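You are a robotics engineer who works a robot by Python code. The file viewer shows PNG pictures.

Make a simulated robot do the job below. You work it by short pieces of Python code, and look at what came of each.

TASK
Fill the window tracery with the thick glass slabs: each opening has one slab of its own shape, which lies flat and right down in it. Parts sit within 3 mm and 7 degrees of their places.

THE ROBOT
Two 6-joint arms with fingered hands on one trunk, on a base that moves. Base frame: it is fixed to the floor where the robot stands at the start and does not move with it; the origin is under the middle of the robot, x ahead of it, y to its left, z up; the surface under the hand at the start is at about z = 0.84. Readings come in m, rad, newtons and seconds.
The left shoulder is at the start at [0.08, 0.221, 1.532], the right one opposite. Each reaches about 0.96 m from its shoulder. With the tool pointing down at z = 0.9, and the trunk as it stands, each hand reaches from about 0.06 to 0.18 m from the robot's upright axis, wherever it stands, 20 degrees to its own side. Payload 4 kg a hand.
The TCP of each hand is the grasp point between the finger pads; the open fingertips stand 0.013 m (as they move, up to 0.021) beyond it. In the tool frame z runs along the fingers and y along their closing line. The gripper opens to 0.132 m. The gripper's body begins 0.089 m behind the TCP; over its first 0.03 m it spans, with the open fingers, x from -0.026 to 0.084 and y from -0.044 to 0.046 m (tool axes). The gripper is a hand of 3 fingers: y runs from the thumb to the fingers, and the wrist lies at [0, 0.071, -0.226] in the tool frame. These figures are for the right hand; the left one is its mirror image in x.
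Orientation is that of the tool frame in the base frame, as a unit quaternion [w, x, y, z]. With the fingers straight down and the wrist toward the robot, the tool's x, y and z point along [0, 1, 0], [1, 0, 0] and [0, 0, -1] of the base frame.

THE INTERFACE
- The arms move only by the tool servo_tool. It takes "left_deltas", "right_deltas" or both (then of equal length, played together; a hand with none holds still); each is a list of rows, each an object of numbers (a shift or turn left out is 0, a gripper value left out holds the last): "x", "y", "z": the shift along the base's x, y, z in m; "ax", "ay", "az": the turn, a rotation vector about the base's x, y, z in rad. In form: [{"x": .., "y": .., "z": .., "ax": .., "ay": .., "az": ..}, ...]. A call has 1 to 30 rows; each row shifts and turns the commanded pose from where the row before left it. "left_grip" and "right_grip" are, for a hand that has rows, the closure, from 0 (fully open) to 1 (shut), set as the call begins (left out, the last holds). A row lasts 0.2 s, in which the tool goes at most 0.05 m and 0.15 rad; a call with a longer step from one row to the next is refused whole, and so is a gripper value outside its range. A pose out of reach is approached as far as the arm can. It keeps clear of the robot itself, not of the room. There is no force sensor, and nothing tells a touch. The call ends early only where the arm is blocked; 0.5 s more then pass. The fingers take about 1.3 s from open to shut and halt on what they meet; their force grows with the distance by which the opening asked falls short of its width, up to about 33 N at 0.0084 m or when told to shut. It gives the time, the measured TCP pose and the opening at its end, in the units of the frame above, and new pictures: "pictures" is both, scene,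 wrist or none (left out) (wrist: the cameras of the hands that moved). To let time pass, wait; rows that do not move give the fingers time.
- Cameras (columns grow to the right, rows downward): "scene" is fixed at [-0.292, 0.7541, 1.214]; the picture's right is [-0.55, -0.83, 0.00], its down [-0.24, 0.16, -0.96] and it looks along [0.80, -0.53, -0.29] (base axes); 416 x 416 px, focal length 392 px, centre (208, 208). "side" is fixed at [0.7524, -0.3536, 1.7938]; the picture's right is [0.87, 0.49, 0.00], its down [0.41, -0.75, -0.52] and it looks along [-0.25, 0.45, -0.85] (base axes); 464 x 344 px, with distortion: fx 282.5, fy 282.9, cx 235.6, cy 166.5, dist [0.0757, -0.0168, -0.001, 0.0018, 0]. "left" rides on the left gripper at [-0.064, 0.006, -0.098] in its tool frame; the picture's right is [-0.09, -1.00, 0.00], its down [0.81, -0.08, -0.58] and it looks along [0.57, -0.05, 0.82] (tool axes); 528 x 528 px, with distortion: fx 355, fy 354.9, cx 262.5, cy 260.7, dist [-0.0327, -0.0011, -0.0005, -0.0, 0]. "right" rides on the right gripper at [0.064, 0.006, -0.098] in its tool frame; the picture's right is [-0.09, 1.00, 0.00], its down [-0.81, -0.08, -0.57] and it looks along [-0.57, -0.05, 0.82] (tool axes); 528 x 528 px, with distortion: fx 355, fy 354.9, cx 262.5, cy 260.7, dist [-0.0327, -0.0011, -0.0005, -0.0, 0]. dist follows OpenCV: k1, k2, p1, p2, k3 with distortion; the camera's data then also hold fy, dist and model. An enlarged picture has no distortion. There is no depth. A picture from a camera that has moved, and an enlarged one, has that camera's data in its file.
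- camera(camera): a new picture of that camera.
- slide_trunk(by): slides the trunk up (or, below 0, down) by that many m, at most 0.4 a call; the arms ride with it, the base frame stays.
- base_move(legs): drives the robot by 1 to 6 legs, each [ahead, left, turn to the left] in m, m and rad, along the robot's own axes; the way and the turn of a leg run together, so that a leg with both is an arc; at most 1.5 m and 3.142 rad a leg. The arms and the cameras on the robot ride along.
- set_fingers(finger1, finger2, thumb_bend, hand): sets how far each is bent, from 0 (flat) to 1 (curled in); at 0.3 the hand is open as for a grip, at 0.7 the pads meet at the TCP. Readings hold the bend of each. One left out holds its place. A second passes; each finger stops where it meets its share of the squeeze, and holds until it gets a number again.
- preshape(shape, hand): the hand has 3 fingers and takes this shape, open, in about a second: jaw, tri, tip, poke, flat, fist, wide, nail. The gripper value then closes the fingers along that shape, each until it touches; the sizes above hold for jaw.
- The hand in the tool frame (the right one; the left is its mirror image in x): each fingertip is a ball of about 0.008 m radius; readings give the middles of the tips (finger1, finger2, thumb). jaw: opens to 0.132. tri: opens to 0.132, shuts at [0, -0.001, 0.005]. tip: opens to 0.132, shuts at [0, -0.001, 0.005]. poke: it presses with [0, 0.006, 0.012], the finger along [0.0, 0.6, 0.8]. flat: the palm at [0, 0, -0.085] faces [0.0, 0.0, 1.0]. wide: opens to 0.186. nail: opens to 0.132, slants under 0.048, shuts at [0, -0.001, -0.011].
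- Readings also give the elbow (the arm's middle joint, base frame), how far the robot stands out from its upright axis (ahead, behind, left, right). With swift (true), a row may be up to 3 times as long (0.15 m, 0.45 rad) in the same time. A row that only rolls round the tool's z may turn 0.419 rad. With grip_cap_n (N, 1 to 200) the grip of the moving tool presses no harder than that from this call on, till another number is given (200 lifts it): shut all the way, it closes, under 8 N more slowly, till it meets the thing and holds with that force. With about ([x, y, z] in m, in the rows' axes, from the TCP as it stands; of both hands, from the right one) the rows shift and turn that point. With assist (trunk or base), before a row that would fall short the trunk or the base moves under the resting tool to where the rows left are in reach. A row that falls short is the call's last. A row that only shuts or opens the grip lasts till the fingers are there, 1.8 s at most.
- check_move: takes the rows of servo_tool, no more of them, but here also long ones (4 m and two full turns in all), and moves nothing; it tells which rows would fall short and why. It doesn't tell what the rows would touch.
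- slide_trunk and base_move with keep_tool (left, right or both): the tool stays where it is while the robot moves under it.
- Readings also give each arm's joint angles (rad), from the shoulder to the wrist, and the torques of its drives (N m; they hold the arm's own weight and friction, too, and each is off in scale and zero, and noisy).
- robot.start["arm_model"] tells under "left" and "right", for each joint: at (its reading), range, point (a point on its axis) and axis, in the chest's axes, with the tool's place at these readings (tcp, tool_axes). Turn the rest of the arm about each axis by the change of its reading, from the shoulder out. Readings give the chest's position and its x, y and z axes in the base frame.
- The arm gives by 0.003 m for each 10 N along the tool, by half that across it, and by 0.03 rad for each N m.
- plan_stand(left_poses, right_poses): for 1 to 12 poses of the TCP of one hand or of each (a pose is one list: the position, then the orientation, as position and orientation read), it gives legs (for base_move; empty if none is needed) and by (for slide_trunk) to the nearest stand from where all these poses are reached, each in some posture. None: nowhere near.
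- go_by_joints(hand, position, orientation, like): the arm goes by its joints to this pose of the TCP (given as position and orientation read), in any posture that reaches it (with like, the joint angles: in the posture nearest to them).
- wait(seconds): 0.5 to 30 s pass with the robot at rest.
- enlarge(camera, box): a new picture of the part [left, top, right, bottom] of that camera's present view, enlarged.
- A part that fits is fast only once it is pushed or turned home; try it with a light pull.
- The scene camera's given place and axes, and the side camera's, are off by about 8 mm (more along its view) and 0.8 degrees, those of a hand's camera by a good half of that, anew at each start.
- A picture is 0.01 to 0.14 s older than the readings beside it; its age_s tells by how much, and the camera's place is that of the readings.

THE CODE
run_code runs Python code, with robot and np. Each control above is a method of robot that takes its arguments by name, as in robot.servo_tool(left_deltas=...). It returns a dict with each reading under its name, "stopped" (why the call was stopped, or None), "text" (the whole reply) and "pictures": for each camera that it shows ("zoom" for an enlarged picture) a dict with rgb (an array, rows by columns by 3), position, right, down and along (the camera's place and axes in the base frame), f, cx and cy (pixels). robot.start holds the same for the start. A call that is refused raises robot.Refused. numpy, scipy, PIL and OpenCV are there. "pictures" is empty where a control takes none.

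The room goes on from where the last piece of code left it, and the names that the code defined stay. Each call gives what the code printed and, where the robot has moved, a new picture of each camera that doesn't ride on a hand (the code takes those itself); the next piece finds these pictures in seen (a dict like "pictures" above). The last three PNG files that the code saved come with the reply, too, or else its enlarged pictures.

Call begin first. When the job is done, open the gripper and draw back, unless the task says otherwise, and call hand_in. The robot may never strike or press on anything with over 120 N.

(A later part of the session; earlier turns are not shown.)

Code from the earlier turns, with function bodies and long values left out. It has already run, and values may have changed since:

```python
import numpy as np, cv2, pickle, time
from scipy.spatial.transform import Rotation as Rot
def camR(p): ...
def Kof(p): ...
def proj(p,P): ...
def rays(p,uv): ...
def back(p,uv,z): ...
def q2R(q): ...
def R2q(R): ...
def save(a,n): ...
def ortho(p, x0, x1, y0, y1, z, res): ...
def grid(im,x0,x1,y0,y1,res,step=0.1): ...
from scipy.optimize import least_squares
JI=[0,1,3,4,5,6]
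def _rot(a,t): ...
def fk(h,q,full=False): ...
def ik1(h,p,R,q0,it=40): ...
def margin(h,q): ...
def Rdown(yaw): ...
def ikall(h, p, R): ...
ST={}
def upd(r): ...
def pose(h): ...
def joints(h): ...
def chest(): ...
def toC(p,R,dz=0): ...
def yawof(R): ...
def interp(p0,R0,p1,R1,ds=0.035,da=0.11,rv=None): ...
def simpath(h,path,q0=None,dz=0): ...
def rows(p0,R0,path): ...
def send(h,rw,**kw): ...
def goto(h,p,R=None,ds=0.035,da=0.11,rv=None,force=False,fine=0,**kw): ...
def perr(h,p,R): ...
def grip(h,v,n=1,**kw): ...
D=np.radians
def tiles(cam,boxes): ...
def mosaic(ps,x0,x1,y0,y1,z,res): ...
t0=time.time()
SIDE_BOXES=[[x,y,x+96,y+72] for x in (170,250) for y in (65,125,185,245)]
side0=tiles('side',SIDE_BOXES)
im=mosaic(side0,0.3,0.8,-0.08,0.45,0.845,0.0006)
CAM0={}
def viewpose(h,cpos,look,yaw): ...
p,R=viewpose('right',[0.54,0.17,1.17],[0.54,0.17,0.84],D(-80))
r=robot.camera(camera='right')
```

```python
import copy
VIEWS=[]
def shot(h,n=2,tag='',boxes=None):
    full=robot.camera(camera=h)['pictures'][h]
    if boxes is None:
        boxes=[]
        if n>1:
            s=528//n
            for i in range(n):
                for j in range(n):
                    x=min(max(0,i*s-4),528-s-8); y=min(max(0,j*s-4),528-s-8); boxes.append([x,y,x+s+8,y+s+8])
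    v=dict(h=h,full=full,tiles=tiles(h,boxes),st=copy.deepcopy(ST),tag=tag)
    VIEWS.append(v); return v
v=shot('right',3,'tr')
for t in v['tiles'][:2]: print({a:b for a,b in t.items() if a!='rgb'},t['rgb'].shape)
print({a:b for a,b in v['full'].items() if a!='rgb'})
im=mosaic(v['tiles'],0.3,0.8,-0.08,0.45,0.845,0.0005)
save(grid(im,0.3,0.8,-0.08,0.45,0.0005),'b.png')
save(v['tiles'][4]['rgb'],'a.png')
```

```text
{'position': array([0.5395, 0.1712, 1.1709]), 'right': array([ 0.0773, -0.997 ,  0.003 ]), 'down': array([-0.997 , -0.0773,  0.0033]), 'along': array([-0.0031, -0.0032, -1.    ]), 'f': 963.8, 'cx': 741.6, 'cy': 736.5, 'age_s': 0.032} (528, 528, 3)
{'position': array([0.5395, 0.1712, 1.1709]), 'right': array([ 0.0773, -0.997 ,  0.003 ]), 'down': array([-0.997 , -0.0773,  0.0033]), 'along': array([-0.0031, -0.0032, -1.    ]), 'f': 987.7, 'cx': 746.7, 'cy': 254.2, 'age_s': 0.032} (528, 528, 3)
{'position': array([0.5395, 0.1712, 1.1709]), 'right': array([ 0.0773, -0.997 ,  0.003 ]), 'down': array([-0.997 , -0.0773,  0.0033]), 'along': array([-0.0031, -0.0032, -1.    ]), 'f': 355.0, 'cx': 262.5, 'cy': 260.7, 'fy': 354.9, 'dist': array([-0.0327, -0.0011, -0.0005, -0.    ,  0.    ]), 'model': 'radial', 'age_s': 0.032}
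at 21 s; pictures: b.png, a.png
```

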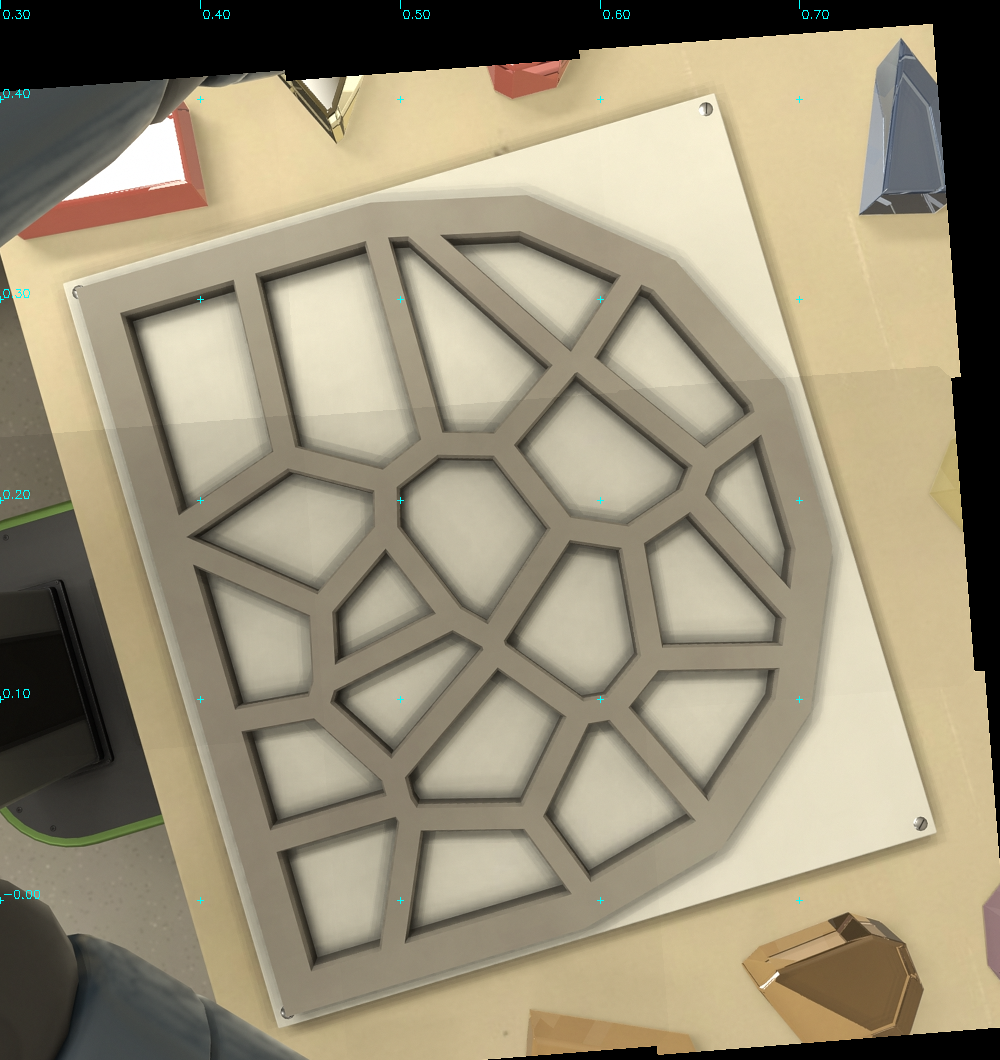

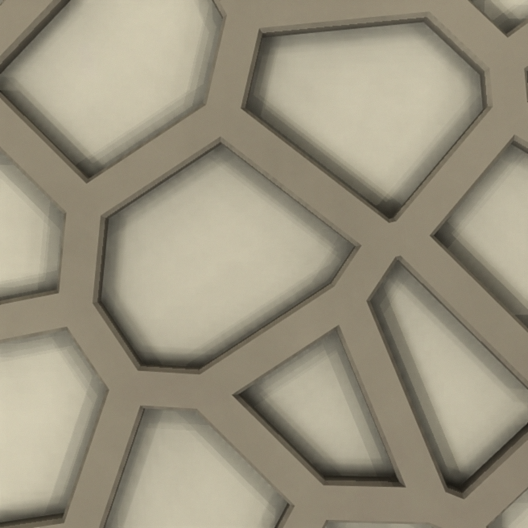

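```python
C=np.array([0.54,0.17,0.845])
cands=[('v',[0.66,0.05,1.12],-80),('v',[0.68,0.25,1.10],-60),('v',[0.50,0.02,1.10],-120),('v',[0.42,0.15,1.13],-100),('v',[0.55,0.28,1.12],-70),('v',[0.55,0.15,1.08],-125),
       ('d',[0.60,0.17,0.96],-90),('d',[0.58,0.12,1.0],-130),('d',[0.58,0.2,0.95],-60)]
for kind,pos,yaw in cands:
    if kind=='v': p,R=viewpose('right',pos,C,D(yaw))
    else: p,R=np.array(pos),Rdown(D(yaw))
    s=simpath('right',interp(*pose('right'),p,R)); print(kind,pos,yaw,p,{k:v for k,v in s.items() if k!='q'})
    if not s['ok']: continue
    goto('right',p,R); upd(robot.wait(seconds=0.5))
    shot('right',2,'tr')
def sheet(ims,cols=3,s=None):
    ims=[cv2.resize(i,(s,s*i.shape[0]//i.shape[1]),interpolation=cv2.INTER_AREA) if s else i for i in ims]
    H=max(i.shape[0] for i in ims);W=max(i.shape[1] for i in ims); rws=(len(ims)+cols-1)//cols
    out=np.zeros((H*rws,W*cols,3),np.uint8)
    for k,i in enumerate(ims): out[k//cols*H:k//cols*H+i.shape[0],k%cols*W:k%cols*W+i.shape[1]]=i
    return out
save(sheet([v['full']['rgb'] for v in VIEWS[1:]],3,360),'a.png')
```

```text
v [0.66, 0.05, 1.12] -80 [0.6218 0.0937 1.0199] {'ok': True, 'margin': 0.612, 'wj': (1, 2), 'elbow': 1.155, 'jump': 0.13}
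v [0.68, 0.25, 1.1] -60 [0.6299 0.2217 0.9996] {'ok': True, 'margin': 0.417, 'wj': (6, 4), 'elbow': 1.162, 'jump': 0.13}
v [0.5, 0.02, 1.1] -120 [0.5196 0.0753 1.0002] {'ok': False, 'margin': -0.311, 'wj': (13, 5), 'elbow': 1.154, 'jump': 0.3}
v [0.42, 0.15, 1.13] -100 [0.4694 0.1564 1.0255] {'ok': False, 'margin': -0.143, 'wj': (11, 5), 'elbow': 1.154, 'jump': 0.26}
v [0.55, 0.28, 1.12] -70 [0.5505 0.2393 1.0116] {'ok': True, 'margin': 0.468, 'wj': (1, 4), 'elbow': 1.175, 'jump': 0.12}
v [0.55, 0.15, 1.08] -125 [0.5493 0.157  0.9645] {'ok': False, 'margin': -0.075, 'wj': (10, 5), 'elbow': 1.159, 'jump': 0.14}
d [0.6, 0.17, 0.96] -90 [0.6  0.17 0.96] {'ok': True, 'margin': 0.612, 'wj': (1, 4), 'elbow': 1.176, 'jump': 0.05}
d [0.58, 0.12, 1.0] -130 [0.58 0.12 1.  ] {'ok': True, 'margin': 0.179, 'wj': (6, 5), 'elbow': 1.163, 'jump': 0.11}
d [0.58, 0.2, 0.95] -60 [0.58 0.2  0.95] {'ok': True, 'margin': 0.398, 'wj': (1, 5), 'elbow': 1.164, 'jump': 0.11}
at 36 s; pictures: scene, side, a.png
```

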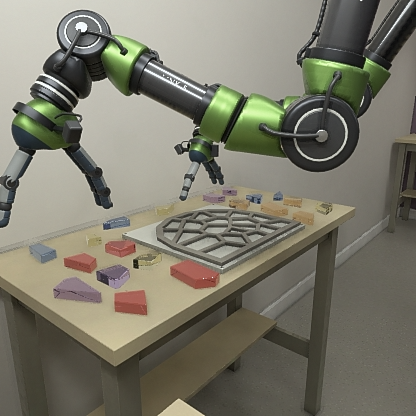

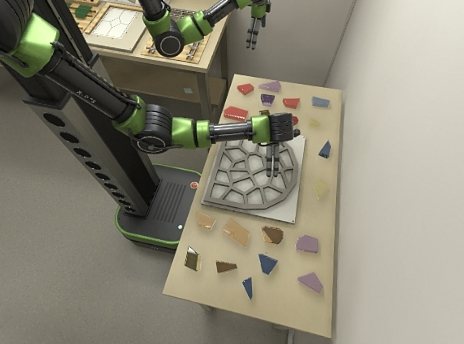

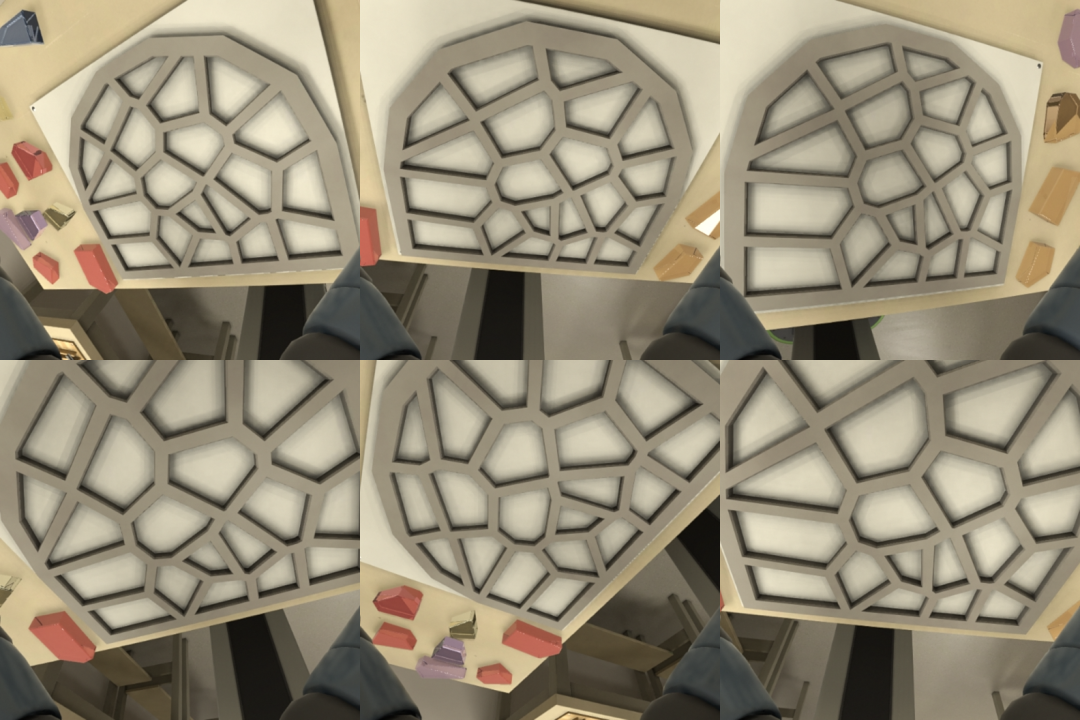

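```python
def bestq(h,p,R,dz=0):
    s=[q for q in ikall(h,*toC(np.array(p,float),R,dz)) if q[4]<0]
    return s[0] if s else None
def gj(h,p,R,q=None):
    if q is None: q=bestq(h,p,R)
    assert q is not None and margin(h,q).min()>0.02,(q,)
    like=[q[0],q[1],0,q[2],q[3],q[4],q[5]]
    return upd(robot.go_by_joints(hand=h,position=[float(v) for v in p],orientation=R2q(R),like=[float(v) for v in like]))
goto('right',[0.56,0.08,1.03],Rdown(D(-120)))
print(joints('right'),bestq('right',[0.56,0.08,1.03],Rdown(D(160))))
t=ST['time_s']
r=gj('right',[0.56,0.08,1.03],Rdown(D(160))); print(ST['time_s']-t, joints('right'), perr('right',np.array([0.56,0.08,1.03]),Rdown(D(160))))
cands=[('d',[0.52,0.12,0.98],170),('d',[0.50,0.14,0.97],130),('v',[0.50,0.02,1.10],170),('v',[0.42,0.12,1.13],150),('v',[0.52,0.15,1.10],160),('d',[0.53,0.10,0.95],195)]
n0=len(VIEWS)
for kind,pos,yaw in cands:
    if kind=='v': p,R=viewpose('right',pos,C,D(yaw))
    else: p,R=np.array(pos),Rdown(D(yaw))
    s=simpath('right',interp(*pose('right'),p,R)); print(kind,pos,yaw,p,{k:v for k,v in s.items() if k!='q'})
    if not s['ok']: continue
    goto('right',p,R); upd(robot.wait(seconds=0.5))
    shot('right',2,'tr')
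save(sheet([v['full']['rgb'] for v in VIEWS[n0:]],3,360),'a.png')
pickle.dump(VIEWS,open('views.pkl','wb'))
```

```text
[-0.18   0.04   1.932  0.367 -1.37   2.604] [-0.4086  0.1041  1.8507 -0.5913 -1.5615 -2.21  ]
5.699999999999996 [-0.401  0.091  1.871 -0.583 -1.56  -2.215] [ 0.0015  0.0007  0.0001  0.0077  0.003  -0.0008]
d [0.52, 0.12, 0.98] 170 [0.52 0.12 0.98] {'ok': True, 'margin': 0.54, 'wj': (1, 4), 'elbow': 1.158, 'jump': 0.05}
d [0.5, 0.14, 0.97] 130 [0.5  0.14 0.97] {'ok': True, 'margin': 0.158, 'wj': (6, 4), 'elbow': 1.16, 'jump': 0.1}
v [0.5, 0.02, 1.1] 170 [0.515  0.0738 0.9986] {'ok': True, 'margin': 0.264, 'wj': (1, 4), 'elbow': 1.157, 'jump': 0.12}
v [0.42, 0.12, 1.13] 150 [0.462  0.1343 1.0231] {'ok': False, 'margin': -0.003, 'wj': (4, 4), 'elbow': 1.158, 'jump': 0.11}
v [0.52, 0.15, 1.1] 160 [0.5274 0.1542 0.9846] {'ok': True, 'margin': 0.225, 'wj': (4, 4), 'elbow': 1.161, 'jump': 0.21}
d [0.53, 0.1, 0.95] 195 [0.53 0.1  0.95] {'ok': True, 'margin': 0.354, 'wj': (7, 5), 'elbow': 1.156, 'jump': 0.11}
at 55 s; pictures: scene, side, a.png
```

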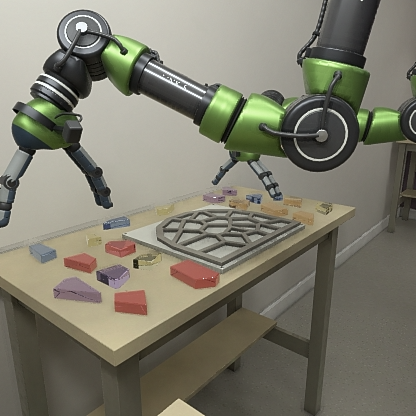

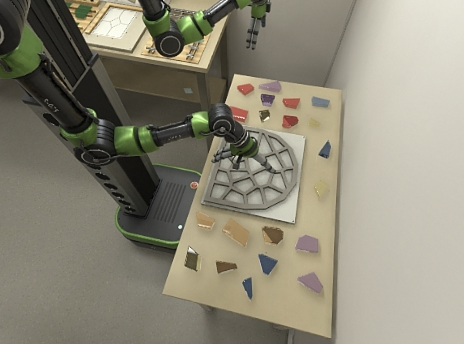

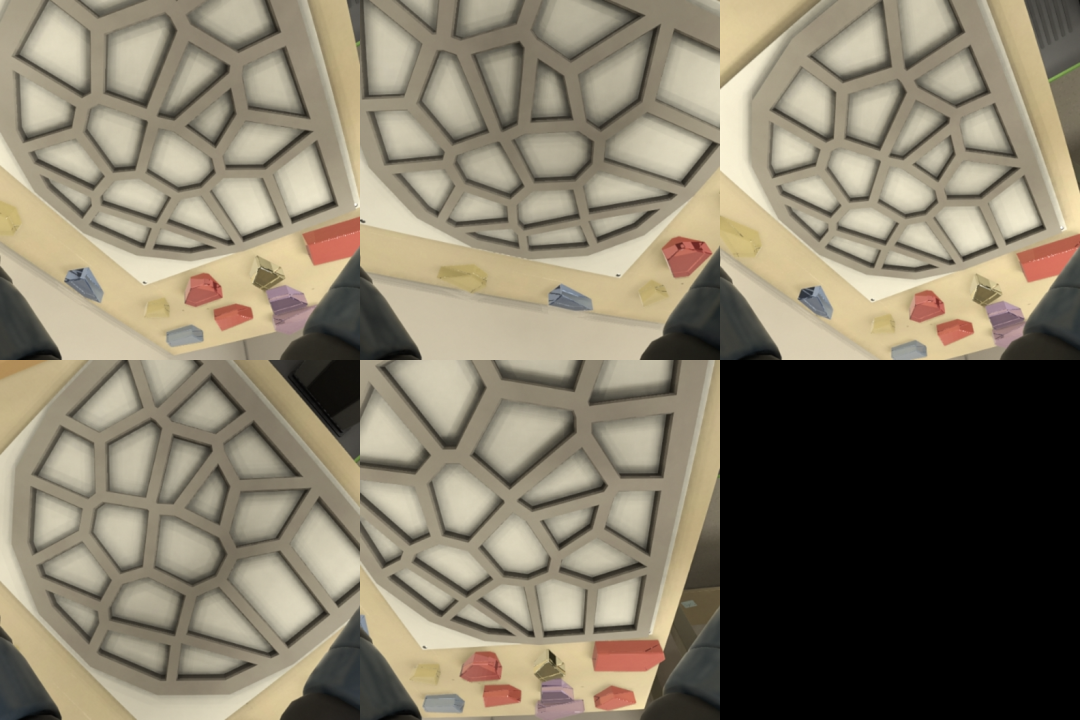

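```python
OP=[[(121,314),(235,281),(273,451),(180,513)],
[(256,275),(366,242),(421,438),(383,468),(296,446)],
[(389,237),(408,238),(551,365),(494,433),(442,431)],
[(440,235),(521,232),(620,277),(571,346)],
[(641,285),(654,291),(754,410),(705,445),(594,357)],
[(576,373),(692,466),(680,491),(627,524),(568,516),(515,445)],
[(760,435),(791,548),(788,588),(705,495),(716,468)],
[(690,513),(786,617),(781,644),(661,646),(645,541)],
[(568,541),(621,546),(636,653),(601,694),(582,697),(505,642)],
[(438,456),(495,457),(550,527),(487,622),(463,609),(398,525),(398,487)],
[(287,470),(375,491),(374,524),(318,590),(187,537)],
[(193,565),(309,613),(311,692),(237,707)],
[(386,548),(438,612),(335,664),(334,609)],
[(453,631),(482,648),(392,757),(331,701),(334,690)],
[(243,731),(313,716),(378,778),(383,793),(272,828)],
[(498,668),(565,713),(521,803),(416,803),(407,776)],
[(659,670),(777,668),(772,696),(707,799),(630,708)],
[(589,722),(609,720),(692,818),(590,878),(545,815)],
[(421,829),(524,828),(570,891),(405,943)],
[(277,852),(397,817),(380,946),(311,970)]]
def area(P): return 0.5*np.sum(P[:,0]*np.roll(P[:,1],-1)-P[:,1]*np.roll(P[:,0],-1))
def ccw(P): P=np.array(P,float); return P if area(P)>0 else P[::-1].copy()
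OPEN=[ccw([(0.3+(u+.5)*0.0005,0.45-(v+.5)*0.0005) for u,v in o]) for o in OP]
ZT=0.845
def withpose(p,pos,R):
    q=dict(p); q['position']=pos; q['right'],q['down'],q['along']=R.T; return q
def vt(v,pose_=None):
    pos,R=pose_ if pose_ is not None else v['pose']
    return [withpose(t,pos,R) for t in v['tiles']]
def vf(v,pose_=None):
    pos,R=pose_ if pose_ is not None else v['pose']
    return withpose(v['full'],pos,R)
# coarse alignment by ECC on rectified pictures
box=(0.35,0.73,-0.05,0.36); res=0.001
def gray(im): return cv2.cvtColor(im,cv2.COLOR_RGB2GRAY).astype(np.float32)
for v in VIEWS: v['pose']=(np.array(v['full']['position']),camR(v['full']))
ref=gray(ortho(VIEWS[0]['full'],*box,ZT,res))
def pnp(v,P3,uv):
    p=v['full']; pos,R=v['pose']
    def f(x): return (proj(withpose(p,pos+x[:3],Rot.from_rotvec(x[3:]).as_matrix()@R),P3)-uv).ravel()
    x=least_squares(f,np.zeros(6),loss='soft_l1').x
    return pos+x[:3],Rot.from_rotvec(x[3:]).as_matrix()@R
def coarse(v):
  for it in range(2):
    p=vf(v); im=gray(ortho(p,*box,ZT,res)); m=cv2.erode((im>0).astype(np.uint8),np.ones((9,9),np.uint8))
    W=np.eye(3,dtype=np.float32)
    for g in (21,7):
        cc,W=cv2.findTransformECC(ref,im,W,cv2.MOTION_HOMOGRAPHY,(3,60,1e-5),m,g)
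    P=np.vstack(OPEN); uv=np.c_[(P[:,0]-box[0])/res-.5,(box[3]-P[:,1])/res-.5]
    w=cv2.perspectiveTransform(uv[None].astype(np.float32),W)[0]
    Q=np.c_[box[0]+(w[:,0]+.5)*res,box[3]-(w[:,1]+.5)*res,np.full(len(w),ZT)]
    u=proj(p,Q); ok=(u>0).all(1)&(u<528).all(1)
    v['pose']=pnp(v,np.c_[P,np.full(len(P),ZT)][ok],u[ok])
  return cc
for v in VIEWS[1:]:
    print(round(coarse(v),3),v['pose'][0]-v['full']['position'])
def overlay(im,polys,box,res,col=(255,0,0),lab=None):
    im=im.copy()
    for k,P in enumerate(polys):
        uv=np.c_[(P[:,0]-box[0])/res-.5,(box[3]-P[:,1])/res-.5]
        cv2.polylines(im,[np.round(uv*16).astype(np.int32)],True,col,1,cv2.LINE_AA,4)
        if lab is not None: cv2.putText(im,str(lab[k]),tuple(int(a) for a in uv.mean(0)-[8,-5]),0,0.5,col,1,cv2.LINE_AA)
    return im
save(sheet([overlay(mosaic(vt(v),*box,ZT,res),OPEN,box,res) for v in VIEWS],4),'a.png')
```

```text
0.826 [ 0.0066 -0.0014 -0.0026]
0.788 [ 0.0079  0.0006 -0.0059]
0.856 [ 0.0023  0.0023 -0.0008]
0.821 [ 0.0065  0.0003 -0.0051]
0.885 [ 0.0051 -0.0019 -0.0002]
0.78 [ 0.0071  0.     -0.0073]
0.917 [-0.0058 -0.0012 -0.0031]
0.92 [-0.0055  0.0017 -0.0017]
0.898 [-0.0057 -0.0039 -0.0033]
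0.928 [-0.0021  0.0013 -0.0013]
0.88 [-0.0028 -0.0049 -0.001 ]
at 55 s; pictures: a.png
```

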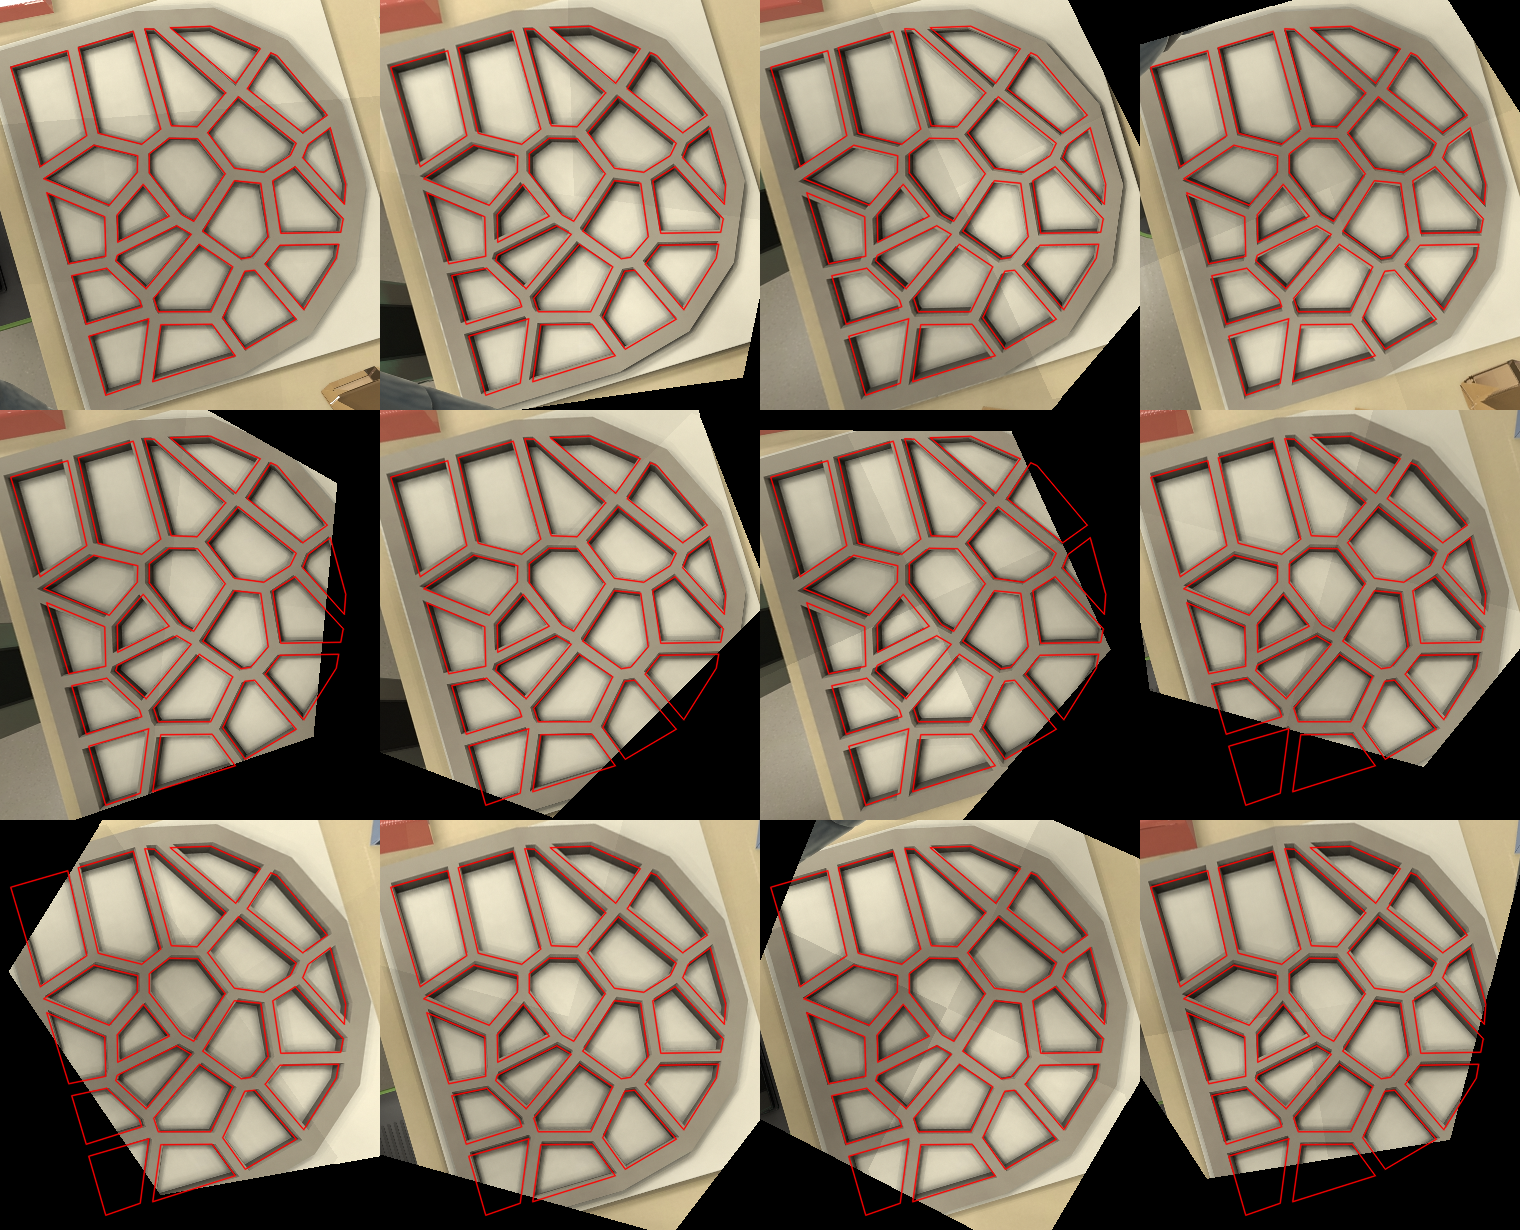

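```python
from scipy.ndimage import gaussian_filter1d
def seg_list(polys,L=0.009,trim=0.002):
    out=[]
    for i,P in enumerate(polys):
        for j in range(len(P)):
            a,b=P[j],P[(j+1)%len(P)]; l=np.linalg.norm(b-a); t=(b-a)/l; n=np.array([-t[1],t[0]])
            if l<2*trim+0.002: continue
            k=max(1,int(round((l-2*trim)/L))); ll=(l-2*trim)/k
            for s in range(k): out.append((i,j,a+t*(trim+ll*(s+.5)),t,n,ll))
    return out
def edge_obs(ps,polys,z,out=0.006,inn=0.005,thr=0.035):
    obs=[]; ds=0.0001; S=np.arange(-out,inn,ds)
    L=[np.log(p['rgb'].astype(np.float32).mean(2)+8) for p in ps]
    for i,j,c,t,n,ll in seg_list(polys):
        T=np.linspace(-ll/2,ll/2,15)
        P=c+S[:,None,None]*n+T[None,:,None]*t; P=np.concatenate([P,np.full(P.shape[:2]+(1,),z)],-1)
        cor=P[[0,0,-1,-1],[0,-1,0,-1]]
        for k,p in enumerate(ps):
            H,W=p['rgb'].shape[:2]; u=proj(p,cor)
            if (u<1).any() or (u[:,0]>W-2).any() or (u[:,1]>H-2).any(): continue
            uv=proj(p,P).astype(np.float32); pr=cv2.remap(L[k],uv[...,0],uv[...,1],cv2.INTER_CUBIC).mean(1)
            pxs=np.linalg.norm(uv[-1,7]-uv[0,7])/len(S)  # px per sample
            g=np.abs(gaussian_filter1d(pr,max(1.0,0.5/pxs),order=1,mode='nearest'))/pxs   # per px
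            if g[:6].max()>thr*0.6: break
            idx=np.where(g>thr)[0]
            if len(idx)==0: break
            m=idx[0]
            while m+1<len(g) and g[m+1]>=g[m]: m+=1
            if m>=len(g)-2: break
            den=g[m-1]-2*g[m]+g[m+1]; off=0.5*(g[m-1]-g[m+1])/den if den<0 else 0
            s=S[m]+off*ds; q=np.r_[c+s*n,z]
            d=camR(p).T@(q-p['position']); obs.append((i,j,d[0]/d[2],d[1]/d[2],s,g[m])); break
    return np.array(obs)
def lines_of(polys):
    out={}
    for i,P in enumerate(polys):
        for j in range(len(P)):
            a,b=P[j],P[(j+1)%len(P)]; t=(b-a)/np.linalg.norm(b-a); n=np.array([-t[1],t[0]]); out[i,j]=(n,n@a)
    return out
def obs_pts(obs,pos,R,z):
    d=np.c_[obs[:,2:4],np.ones(len(obs))]@R.T
    return (pos+d*((z-pos[2])/d[:,2])[:,None])[:,:2]
def fit_pose(obs,pose0,polys,z,fs=0.0003):
    Ls=lines_of(polys); N=np.array([Ls[int(o[0]),int(o[1])][0] for o in obs]); Dd=np.array([Ls[int(o[0]),int(o[1])][1] for o in obs])
    pos,R=pose0
    def f(x): return (obs_pts(obs,pos+x[:3],Rot.from_rotvec(x[3:]).as_matrix()@R,z)*N).sum(1)-Dd
    x=least_squares(f,np.zeros(6),loss='soft_l1',f_scale=fs*2).x
    x=least_squares(f,x,loss='cauchy',f_scale=fs).x
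    return (pos+x[:3],Rot.from_rotvec(x[3:]).as_matrix()@R),f(x)
def poly_from_lines(ls):
    return np.array([np.linalg.solve(np.array([ls[j-1][0],ls[j][0]]),[ls[j-1][1],ls[j][1]]) for j in range(len(ls))])
def refit_polys(views,polys,z):
    Ls=lines_of(polys); pts={}
    for v in views:
        Q=obs_pts(v['obs'],*v['pose'],z)
        for o,q in zip(v['obs'],Q): pts.setdefault((int(o[0]),int(o[1])),[]).append(q)
    new=[]
    for i,P in enumerate(polys):
        ls=[]
        for j in range(len(P)):
            n,d=Ls[i,j]
            if len(pts.get((i,j),[]))>=3:
                Q=np.array(pts[i,j]); c=(P[j]+P[(j+1)%len(P)])/2; t=np.array([n[1],-n[0]])
                s=(Q-c)@t; e=Q@n-d
                x=least_squares(lambda x:np.r_[x[0]+x[1]*s-e,x[1]*0.002],[np.median(e),0],loss='cauchy',f_scale=0.0002).x
                n2=n-x[1]*t; n2/=np.linalg.norm(n2); n,d=n2,n2@(c+x[0]*n)
            ls.append((n,d))
        new.append(poly_from_lines(ls))
    return new
t0=time.time()
for it in range(3):
    for v in VIEWS:
        v['obs']=edge_obs(vt(v),OPEN,ZT,out=[0.007,0.004,0.003][it],inn=[0.005,0.003,0.002][it],thr=0.025)
    for k in range(3):
        for v in VIEWS: v['pose'],v['res']=fit_pose(v['obs'],v['pose'],OPEN,ZT)
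        OPEN=refit_polys(VIEWS,OPEN,ZT)
    print([(len(v['obs']),round(np.median(np.abs(v['res']))*1e3,3)) for v in VIEWS],time.time()-t0)
save(sheet([overlay(mosaic(vt(v),*box,ZT,0.0005),OPEN,box,0.0005,lab=range(20)) for v in [VIEWS[0],VIEWS[6]]],2),'a.png')
```

```text
[(454, np.float64(0.045)), (450, np.float64(0.053)), (385, np.float64(0.062)), (462, np.float64(0.081)), (372, np.float64(0.04)), (426, np.float64(0.043)), (334, np.float64(0.048)), (396, np.float64(0.049)), (363, np.float64(0.061)), (444, np.float64(0.066)), (433, np.float64(0.052)), (356, np.float64(0.061))] 10.017069816589355
[(477, np.float64(0.028)), (470, np.float64(0.043)), (474, np.float64(0.039)), (475, np.float64(0.049)), (427, np.float64(0.029)), (440, np.float64(0.032)), (420, np.float64(0.028)), (421, np.float64(0.037)), (408, np.float64(0.04)), (467, np.float64(0.044)), (453, np.float64(0.035)), (417, np.float64(0.037))] 19.942471981048584
[(469, np.float64(0.02)), (464, np.float64(0.035)), (454, np.float64(0.026)), (470, np.float64(0.032)), (421, np.float64(0.023)), (439, np.float64(0.027)), (411, np.float64(0.021)), (421, np.float64(0.031)), (404, np.float64(0.029)), (460, np.float64(0.034)), (453, np.float64(0.024)), (414, np.float64(0.028))] 27.497031211853027
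at 55 s; pictures: a.png
```

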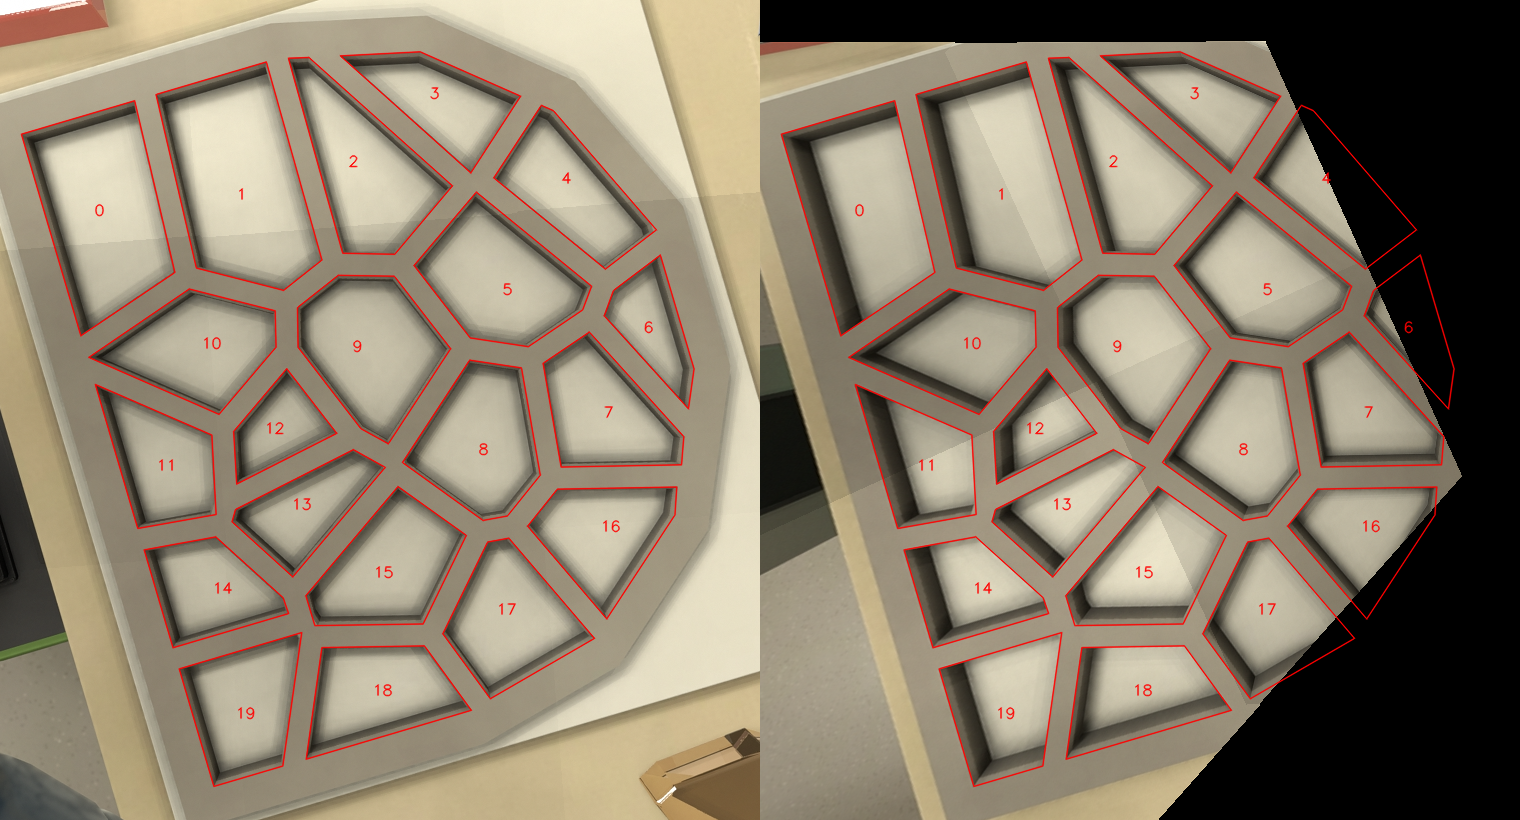

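```python
from scipy.sparse import lil_matrix
def joint_ba(views,polys,z):
    Ls=lines_of(polys); keys=list(Ls); ki={k:i for i,k in enumerate(keys)}
    cen=np.array([(polys[i][j]+polys[i][(j+1)%len(polys[i])])/2 for i,j in keys]); ang=np.array([np.arctan2(*Ls[k][0][::-1]) for k in keys])
    nv=len(views); good=[v['obs'][np.abs(v['res'])<0.0003] for v in views]
    idx=[np.array([ki[int(o[0]),int(o[1])] for o in g]) for g in good]
    def f(x):
        a=ang+x[6*nv::2]; N=np.c_[np.cos(a),np.sin(a)]; d=x[6*nv+1::2]; out=[]
        for k,v in enumerate(views):
            y=x[6*k:6*k+6]; Q=obs_pts(good[k],v['pose'][0]+y[:3],Rot.from_rotvec(y[3:]).as_matrix()@v['pose'][1],z)
            out.append(((Q-cen[idx[k]])*N[idx[k]]).sum(1)-d[idx[k]])
        return np.r_[np.concatenate(out),x[6*nv::2]*2e-3,x[6*nv+1::2]*0.02]
    x=np.zeros(6*nv+2*len(keys))
    for it in range(4):
        r=f(x); J=np.array([(f(x+1e-6*e)-r)/1e-6 for e in np.eye(len(x))]).T
        w=1/np.sqrt(1+(r/8e-5)**2); x=x-np.linalg.lstsq(J*w[:,None],r*w,rcond=None)[0]
    for k,v in enumerate(views):
        y=x[6*k:6*k+6]; v['pose']=(v['pose'][0]+y[:3],Rot.from_rotvec(y[3:]).as_matrix()@v['pose'][1])
    a=ang+x[6*nv::2]; N=np.c_[np.cos(a),np.sin(a)]; d=x[6*nv+1::2]+(N*cen).sum(1)
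    print('ba',np.median(np.abs(f(x))))
    return [poly_from_lines([(N[ki[i,j]],d[ki[i,j]]) for j in range(len(P))]) for i,P in enumerate(polys)]
OPEN=joint_ba(VIEWS,OPEN,ZT)
C0=np.array([0.54,0.17,ZT])
def src_pose(v,src):
    h=v['h']; st=v['st']
    if src=='cam': return np.array(v['full']['position']),camR(v['full'])
    if src=='tcp': return np.array(st[h+'_position']),q2R(st[h+'_orientation'])
    if src=='fk':
        Rc=np.array(st['chest axes']).T; u,s,w=np.linalg.svd(Rc); Rc=u@w
        p,R=fk(h,np.array(st[h+'_joint angles'])[JI]); return Rc@p+np.array(st['chest position']),Rc@R
def handeye(views,src,tilt=False):
    t0,R0=(np.zeros(3),np.eye(3)) if src=='cam' else CAM0[views[0]['h']]
    def f(x):
        out=[]
        Rw=Rot.from_rotvec([x[11]*tilt,x[12]*tilt,x[9]]).as_matrix()
        for v in views:
            p,R=src_pose(v,src); pc=p+R@(t0+x[:3]); Rc=R@R0@Rot.from_rotvec(x[3:6]).as_matrix()
            pm=C0+x[6:9]+(1+x[10])*Rw@(v['pose'][0]-C0); Rm=Rw@v['pose'][1]
            out.append(np.r_[pc-pm,0.3*Rot.from_matrix(Rc@Rm.T).as_rotvec()])
        return np.array(out)
    s=least_squares(lambda x:np.r_[f(x).ravel(),1e-4*x],np.zeros(13)); x=s.x
    r=f(x); r[:,3:]/=0.3
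    sd=np.sqrt(np.diag(np.linalg.inv(s.jac.T@s.jac))*(s.fun**2).sum()/(len(s.fun)-24))
    return x,r,sd
for src in ['cam','tcp','fk']:
    x,r,sd=handeye(VIEWS,src); print(src,x*1e3,'\n sd',sd*1e3,'\n rms',r.std(0)*1e3)
    if src!='fk':print(r*1e3)
```

```text
ba 0.0014004124278199992
cam [  3.0917  -0.4465  -1.547    0.5587  -9.3816  -2.1634   0.0355   0.7663  15.6812   1.4307 -14.5002   0.       0.    ] 
 sd [   0.2104    0.2758    1.0364    0.4403    0.7108    1.2051    0.1562    0.1552    0.5324    1.2969    3.7503 4575.6869 4575.6869] 
 rms [0.3656 0.4727 0.7397 0.7354 0.7109 0.6348]
[[ 0.387  -0.1855 -0.2394 -1.0834  0.477   0.2324]
 [ 0.2436 -0.5013  0.9588 -0.7485 -0.2746 -0.4444]
 [-0.1717  0.2007 -0.0742  0.7441 -0.3158  1.1061]
 [ 0.2602  0.2083 -0.6259  0.2365  0.4908 -0.9607]
 [ 0.2042 -0.7016 -0.0683 -0.9638  0.0209  0.5508]
 [-0.5446  0.741  -0.6302 -0.7295 -0.9512 -1.0793]
 [-0.1999 -0.0506  1.1691 -0.1379 -1.7754  0.2705]
 [ 0.3931 -0.8258  1.1305 -0.5223 -0.5578  0.3628]
 [-0.6264 -0.1707 -0.9109  1.4148 -0.5203  0.5571]
 [ 0.4311  0.3667  0.4583  0.582  -1.2362  0.2156]
 [-0.4286  0.4413 -0.1233 -0.0129 -1.7049 -0.404 ]
 [ 0.0522  0.4774 -1.0445  0.3425 -0.4714 -0.495 ]]
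tcp [ 5.1574  2.6574 -4.2916  0.0352 -8.6042 -0.2965  0.7823  0.8273 16.1946 -1.1936 -1.1848  0.      0.    ] 
 sd [   0.662     0.2561    1.0417    0.5079    0.8167    1.3833    0.1802    0.1791    0.6138    1.4874    4.3283 5276.9475 5276.9475] 
 rms [0.5819 0.5953 0.6323 0.6914 1.3676 1.074 ]
[[ 1.1906 -0.0093 -1.0687  0.3203  0.2432  1.6328]
 [-1.1591  0.1044  0.1713 -1.2742  0.0115 -0.1857]
 [ 0.0022  0.5173  0.8908 -0.8029  1.2406  0.3607]
 [ 0.0782  0.2474 -0.3796  0.1052 -0.808   1.8138]
 [ 0.1572  0.0102  0.3932  0.0031 -2.3091 -1.5988]
 [-0.697  -0.2216  0.0548  0.3986 -1.9141 -0.6079]
 [-0.3548 -0.3297 -0.1708 -1.0511 -0.4734 -0.311 ]
 [ 0.537  -0.1631 -0.6513  0.392   1.134   0.5389]
 [-0.3865  1.0459 -0.8777  0.2061  0.7817 -0.7974]
 [ 0.0401 -1.4515  1.0647  0.814  -1.2038  1.1677]
 [ 0.4468  0.623   0.3526  0.3178 -1.9561  0.8527]
 [ 0.1455 -0.373   0.2206  1.0732  2.1461 -1.3674]]
fk [  2.6323   2.0606  -0.886    0.1936  -5.3985  -3.6667  -1.4636  -1.6886  18.266    3.2041 -18.0696   0.       0.    ] 
 sd [   0.9491    0.3653    1.4927    0.7293    1.1777    1.9977    0.259     0.2578    0.8812    2.1501    6.2041 7577.5652 7577.5652] 
 rms [0.67   0.6928 0.8275 1.7158 1.1137 0.9657]
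at 55 s; pictures: none, as the robot has not moved
```

```python
CAL={}
def calib(apply=True):
    global OPEN,ZT
    hs=sorted({v['h'] for v in VIEWS if 'obs' in v}); vs=[v for v in VIEWS if 'obs' in v and len(v['obs'])>60]
    C0=np.array([0.54,0.17,ZT]); keys=[(h,s) for h in hs for s in('cam','tcp')]
    def mount(k,y):
        t0,R0=(np.zeros(3),np.eye(3)) if k[1]=='cam' else CAM0[k[0]]
        return t0+y[:3],R0@Rot.from_rotvec(y[3:]).as_matrix()
    def f(x):
        out=[]; Rw=Rot.from_rotvec([0,0,x[3]]).as_matrix()
        for v in vs:
            pm=C0+x[:3]+(1+x[4])*Rw@(v['pose'][0]-C0); Rm=Rw@v['pose'][1]
            for s in('cam','tcp'):
                i=keys.index((v['h'],s)); t,Rr=mount(keys[i],x[5+6*i:11+6*i]); p,R=src_pose(v,s)
                out.append(np.r_[p+R@t-pm,0.5*Rot.from_matrix(R@Rr@Rm.T).as_rotvec()])
        return np.array(out)
    s=least_squares(lambda x:f(x).ravel(),np.zeros(5+6*len(keys))); x=s.x
    sd=np.sqrt(np.diag(np.linalg.inv(s.jac.T@s.jac))*(s.fun**2).sum()/(len(s.fun)-len(x)))
    print('model',x[:5]*1e3,'sd',sd[:5]*1e3,'rms',f(x).std(0)*1e3)
    for i,k in enumerate(keys): CAL[k]=mount(k,x[5+6*i:11+6*i]); print(k,CAL[k][0]*1e3,x[8+6*i:11+6*i]*1e3,'sd',sd[5+6*i:11+6*i]*1e3)
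    if apply:
        Rw=Rot.from_rotvec([0,0,x[3]]).as_matrix()
        T=lambda P:C0+x[:3]+(1+x[4])*(P-C0)@Rw.T
        for v in VIEWS:
            if 'obs' in v: v['pose']=(T(v['pose'][0]),Rw@v['pose'][1])
        OPEN=[T(np.c_[P,np.full(len(P),ZT)])[:,:2] for P in OPEN]; ZT=ZT+x[2]
def guess_pose(v):
    ps=[];Rs=[]
    for s in('cam','tcp'):
        if (v['h'],s) not in CAL: return src_pose(v,'cam')
        p,R=src_pose(v,s); t,Rr=CAL[v['h'],s]; ps.append(p+R@t); Rs.append(R@Rr)
    u,s,w=np.linalg.svd(Rs[0]+Rs[1]); return np.mean(ps,0),u@w
calib(); print(ZT)
for v in VIEWS: v['pose'],v['res']=fit_pose(v['obs'],v['pose'],OPEN,ZT)
print([round(float(np.median(np.abs(v['res'])))*1e3,3) for v in VIEWS])
for i,P in enumerate(OPEN): print(i,round(area(P)*1e6),np.round(np.linalg.norm(np.roll(P,-1,0)-P,axis=1)*1e3,1))
c=OPEN[9].mean(0); b=(c[0]-.05,c[0]+.05,c[1]-.05,c[1]+.05)
save(sheet([mosaic(vt(VIEWS[k]),*b,ZT,0.0002) for k in (0,4,6,8,10,11)],3),'a.png')
```

```text
model [ 0.4069  0.802  15.9374  0.5651 -7.8465] sd [0.1427 0.1416 0.4863 0.8309 3.4274] rms [0.6183 0.583  0.6937 0.3671 0.5318 0.4277]
('right', 'cam') [ 3.0795 -0.4168 -3.5935] [ 0.5632 -9.7541 -1.4146] sd [0.2078 0.2793 0.9545 0.3413 0.4943 0.7956]
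('right', 'tcp') [  66.0018    9.0264 -100.1306] [ 0.0251 -7.8478 -1.818 ] sd [0.5378 0.2173 0.8341 0.3413 0.4941 0.7957]
0.8609374309415815
[0.014, 0.031, 0.022, 0.023, 0.018, 0.021, 0.018, 0.023, 0.023, 0.023, 0.016, 0.021]
0 5129 [ 55.   85.6  57.3 102.2]
1 5809 [43.7 23.6 99.9 55.9 86.6]
2 3707 [25.2 43.4 93.5 10.  98.4]
3 2337 [44.5 53.4 38.9 85.1]
4 2855 [70.  31.3 76.6  6.4 42.2]
5 3662 [44.5 28.5 31.9 12.3 72.3 46.8]
6 1555 [13.1 60.9 19.6 57.6 28.6]
7 2880 [51.1 58.4 13.7 68.3 27.1]
8 3319 [48.2 12.  25.4 52.9 25.5 59.4]
9 3839 [19.3 50.  15.2 55.2 44.6 27.3 25.3]
10 3167 [69.1 42.7 17.6 43.1 59. ]
11 2463 [38.6 38.6 61.7 72.9]
12 1412 [25.6 54.4 39.7 39.9]
13 2055 [ 6.2 39.8 69.5 17.7 64.2]
14 2290 [58.5  8.  44.1 35.4 49.5]
15 3158 [15.2 52.5 47.8 40.8 69.3]
16 2707 [59.1 60.3 13.6 58.  23.1]
17 3082 [39.  58.4 63.9 10.4 49.5]
18 2863 [83.6 38.6 49.8 54.6]
19 2878 [34.9 65.4 62.  59.4]
at 55 s; pictures: a.png
```

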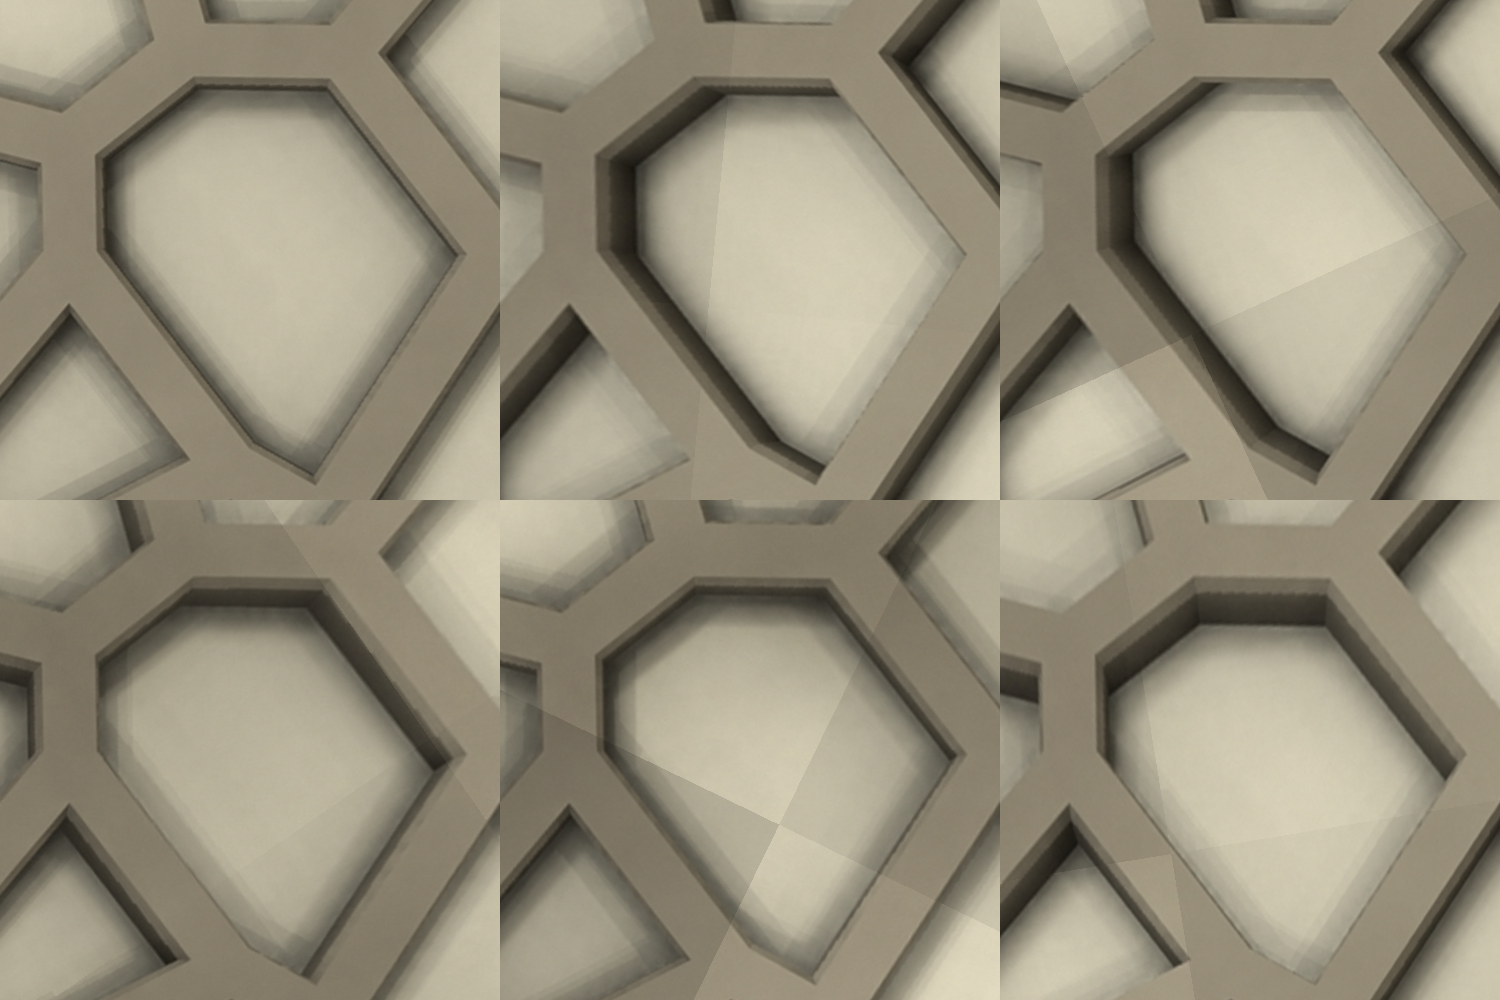

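```python
SL0={ # rough positions from the side camera
'orS':(0.482,-0.095),'orB':(0.602,-0.075),'brH':(0.712,-0.025),'puR':(0.832,0.003),'olR':(0.52,-0.22),'brT':(0.62,-0.195),'blM':(0.735,-0.12),'blS':(0.716,-0.21),'puF':(0.88,-0.098),
'yeM':(0.795,0.222),'blL':(0.752,0.40),'yeS':(0.66,0.505),'blG':(0.64,0.635),'reD':(0.563,0.467),'reM':(0.525,0.575),'olL':(0.452,0.447),'puD':(0.42,0.54),'puL':(0.405,0.62),'reS':(0.30,0.55),'reB':(0.335,0.393)}
def move(h,p,R,**kw):
    p=np.array(p,float)
    s=simpath(h,interp(*pose(h),p,R))
    if s['ok']: return goto(h,p,R,**kw)
    print('by joints',{k:v for k,v in s.items() if k!='q'})
    assert pose(h)[0][2]>0.975 and p[2]>0.975
    return gj(h,p,R)
goto('right',[0.56,0.0,1.02],Rdown(D(190)))
n0=len(VIEWS)
for pos,look,yaw in [([0.56,-0.12,1.11],[0.56,-0.10,0.85],170),([0.70,-0.13,1.11],[0.72,-0.10,0.85],170),([0.76,-0.06,1.11],[0.78,-0.04,0.85],160)]:
    p,R=viewpose('right',pos,look,D(yaw)); s=simpath('right',interp(*pose('right'),p,R)); print(p,{k:v for k,v in s.items() if k!='q'})
    if not s['ok']: continue
    goto('right',p,R); upd(robot.wait(seconds=0.5)); v=shot('right',3,'sl'); v['pose']=guess_pose(v)
b=(0.42,0.94,-0.3,0.1)
save(grid(mosaic(vt(VIEWS[n0]),*b,0.86,0.0004),*b,0.0004),'a.png')
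save(grid(mosaic(vt(VIEWS[-1]),*b,0.86,0.0004),*b,0.0004),'b.png')
```

```text
[ 0.5593 -0.1161  0.9943] {'ok': True, 'margin': 0.151, 'wj': (1, 5), 'elbow': 1.155, 'jump': 0.11}
[ 0.7081 -0.1218  0.9948] {'ok': True, 'margin': 0.229, 'wj': (1, 5), 'elbow': 1.16, 'jump': 0.1}
[ 0.7673 -0.056   0.9945] {'ok': True, 'margin': 0.472, 'wj': (1, 5), 'elbow': 1.209, 'jump': 0.26}
at 63 s; pictures: scene, side, a.png, b.png
```

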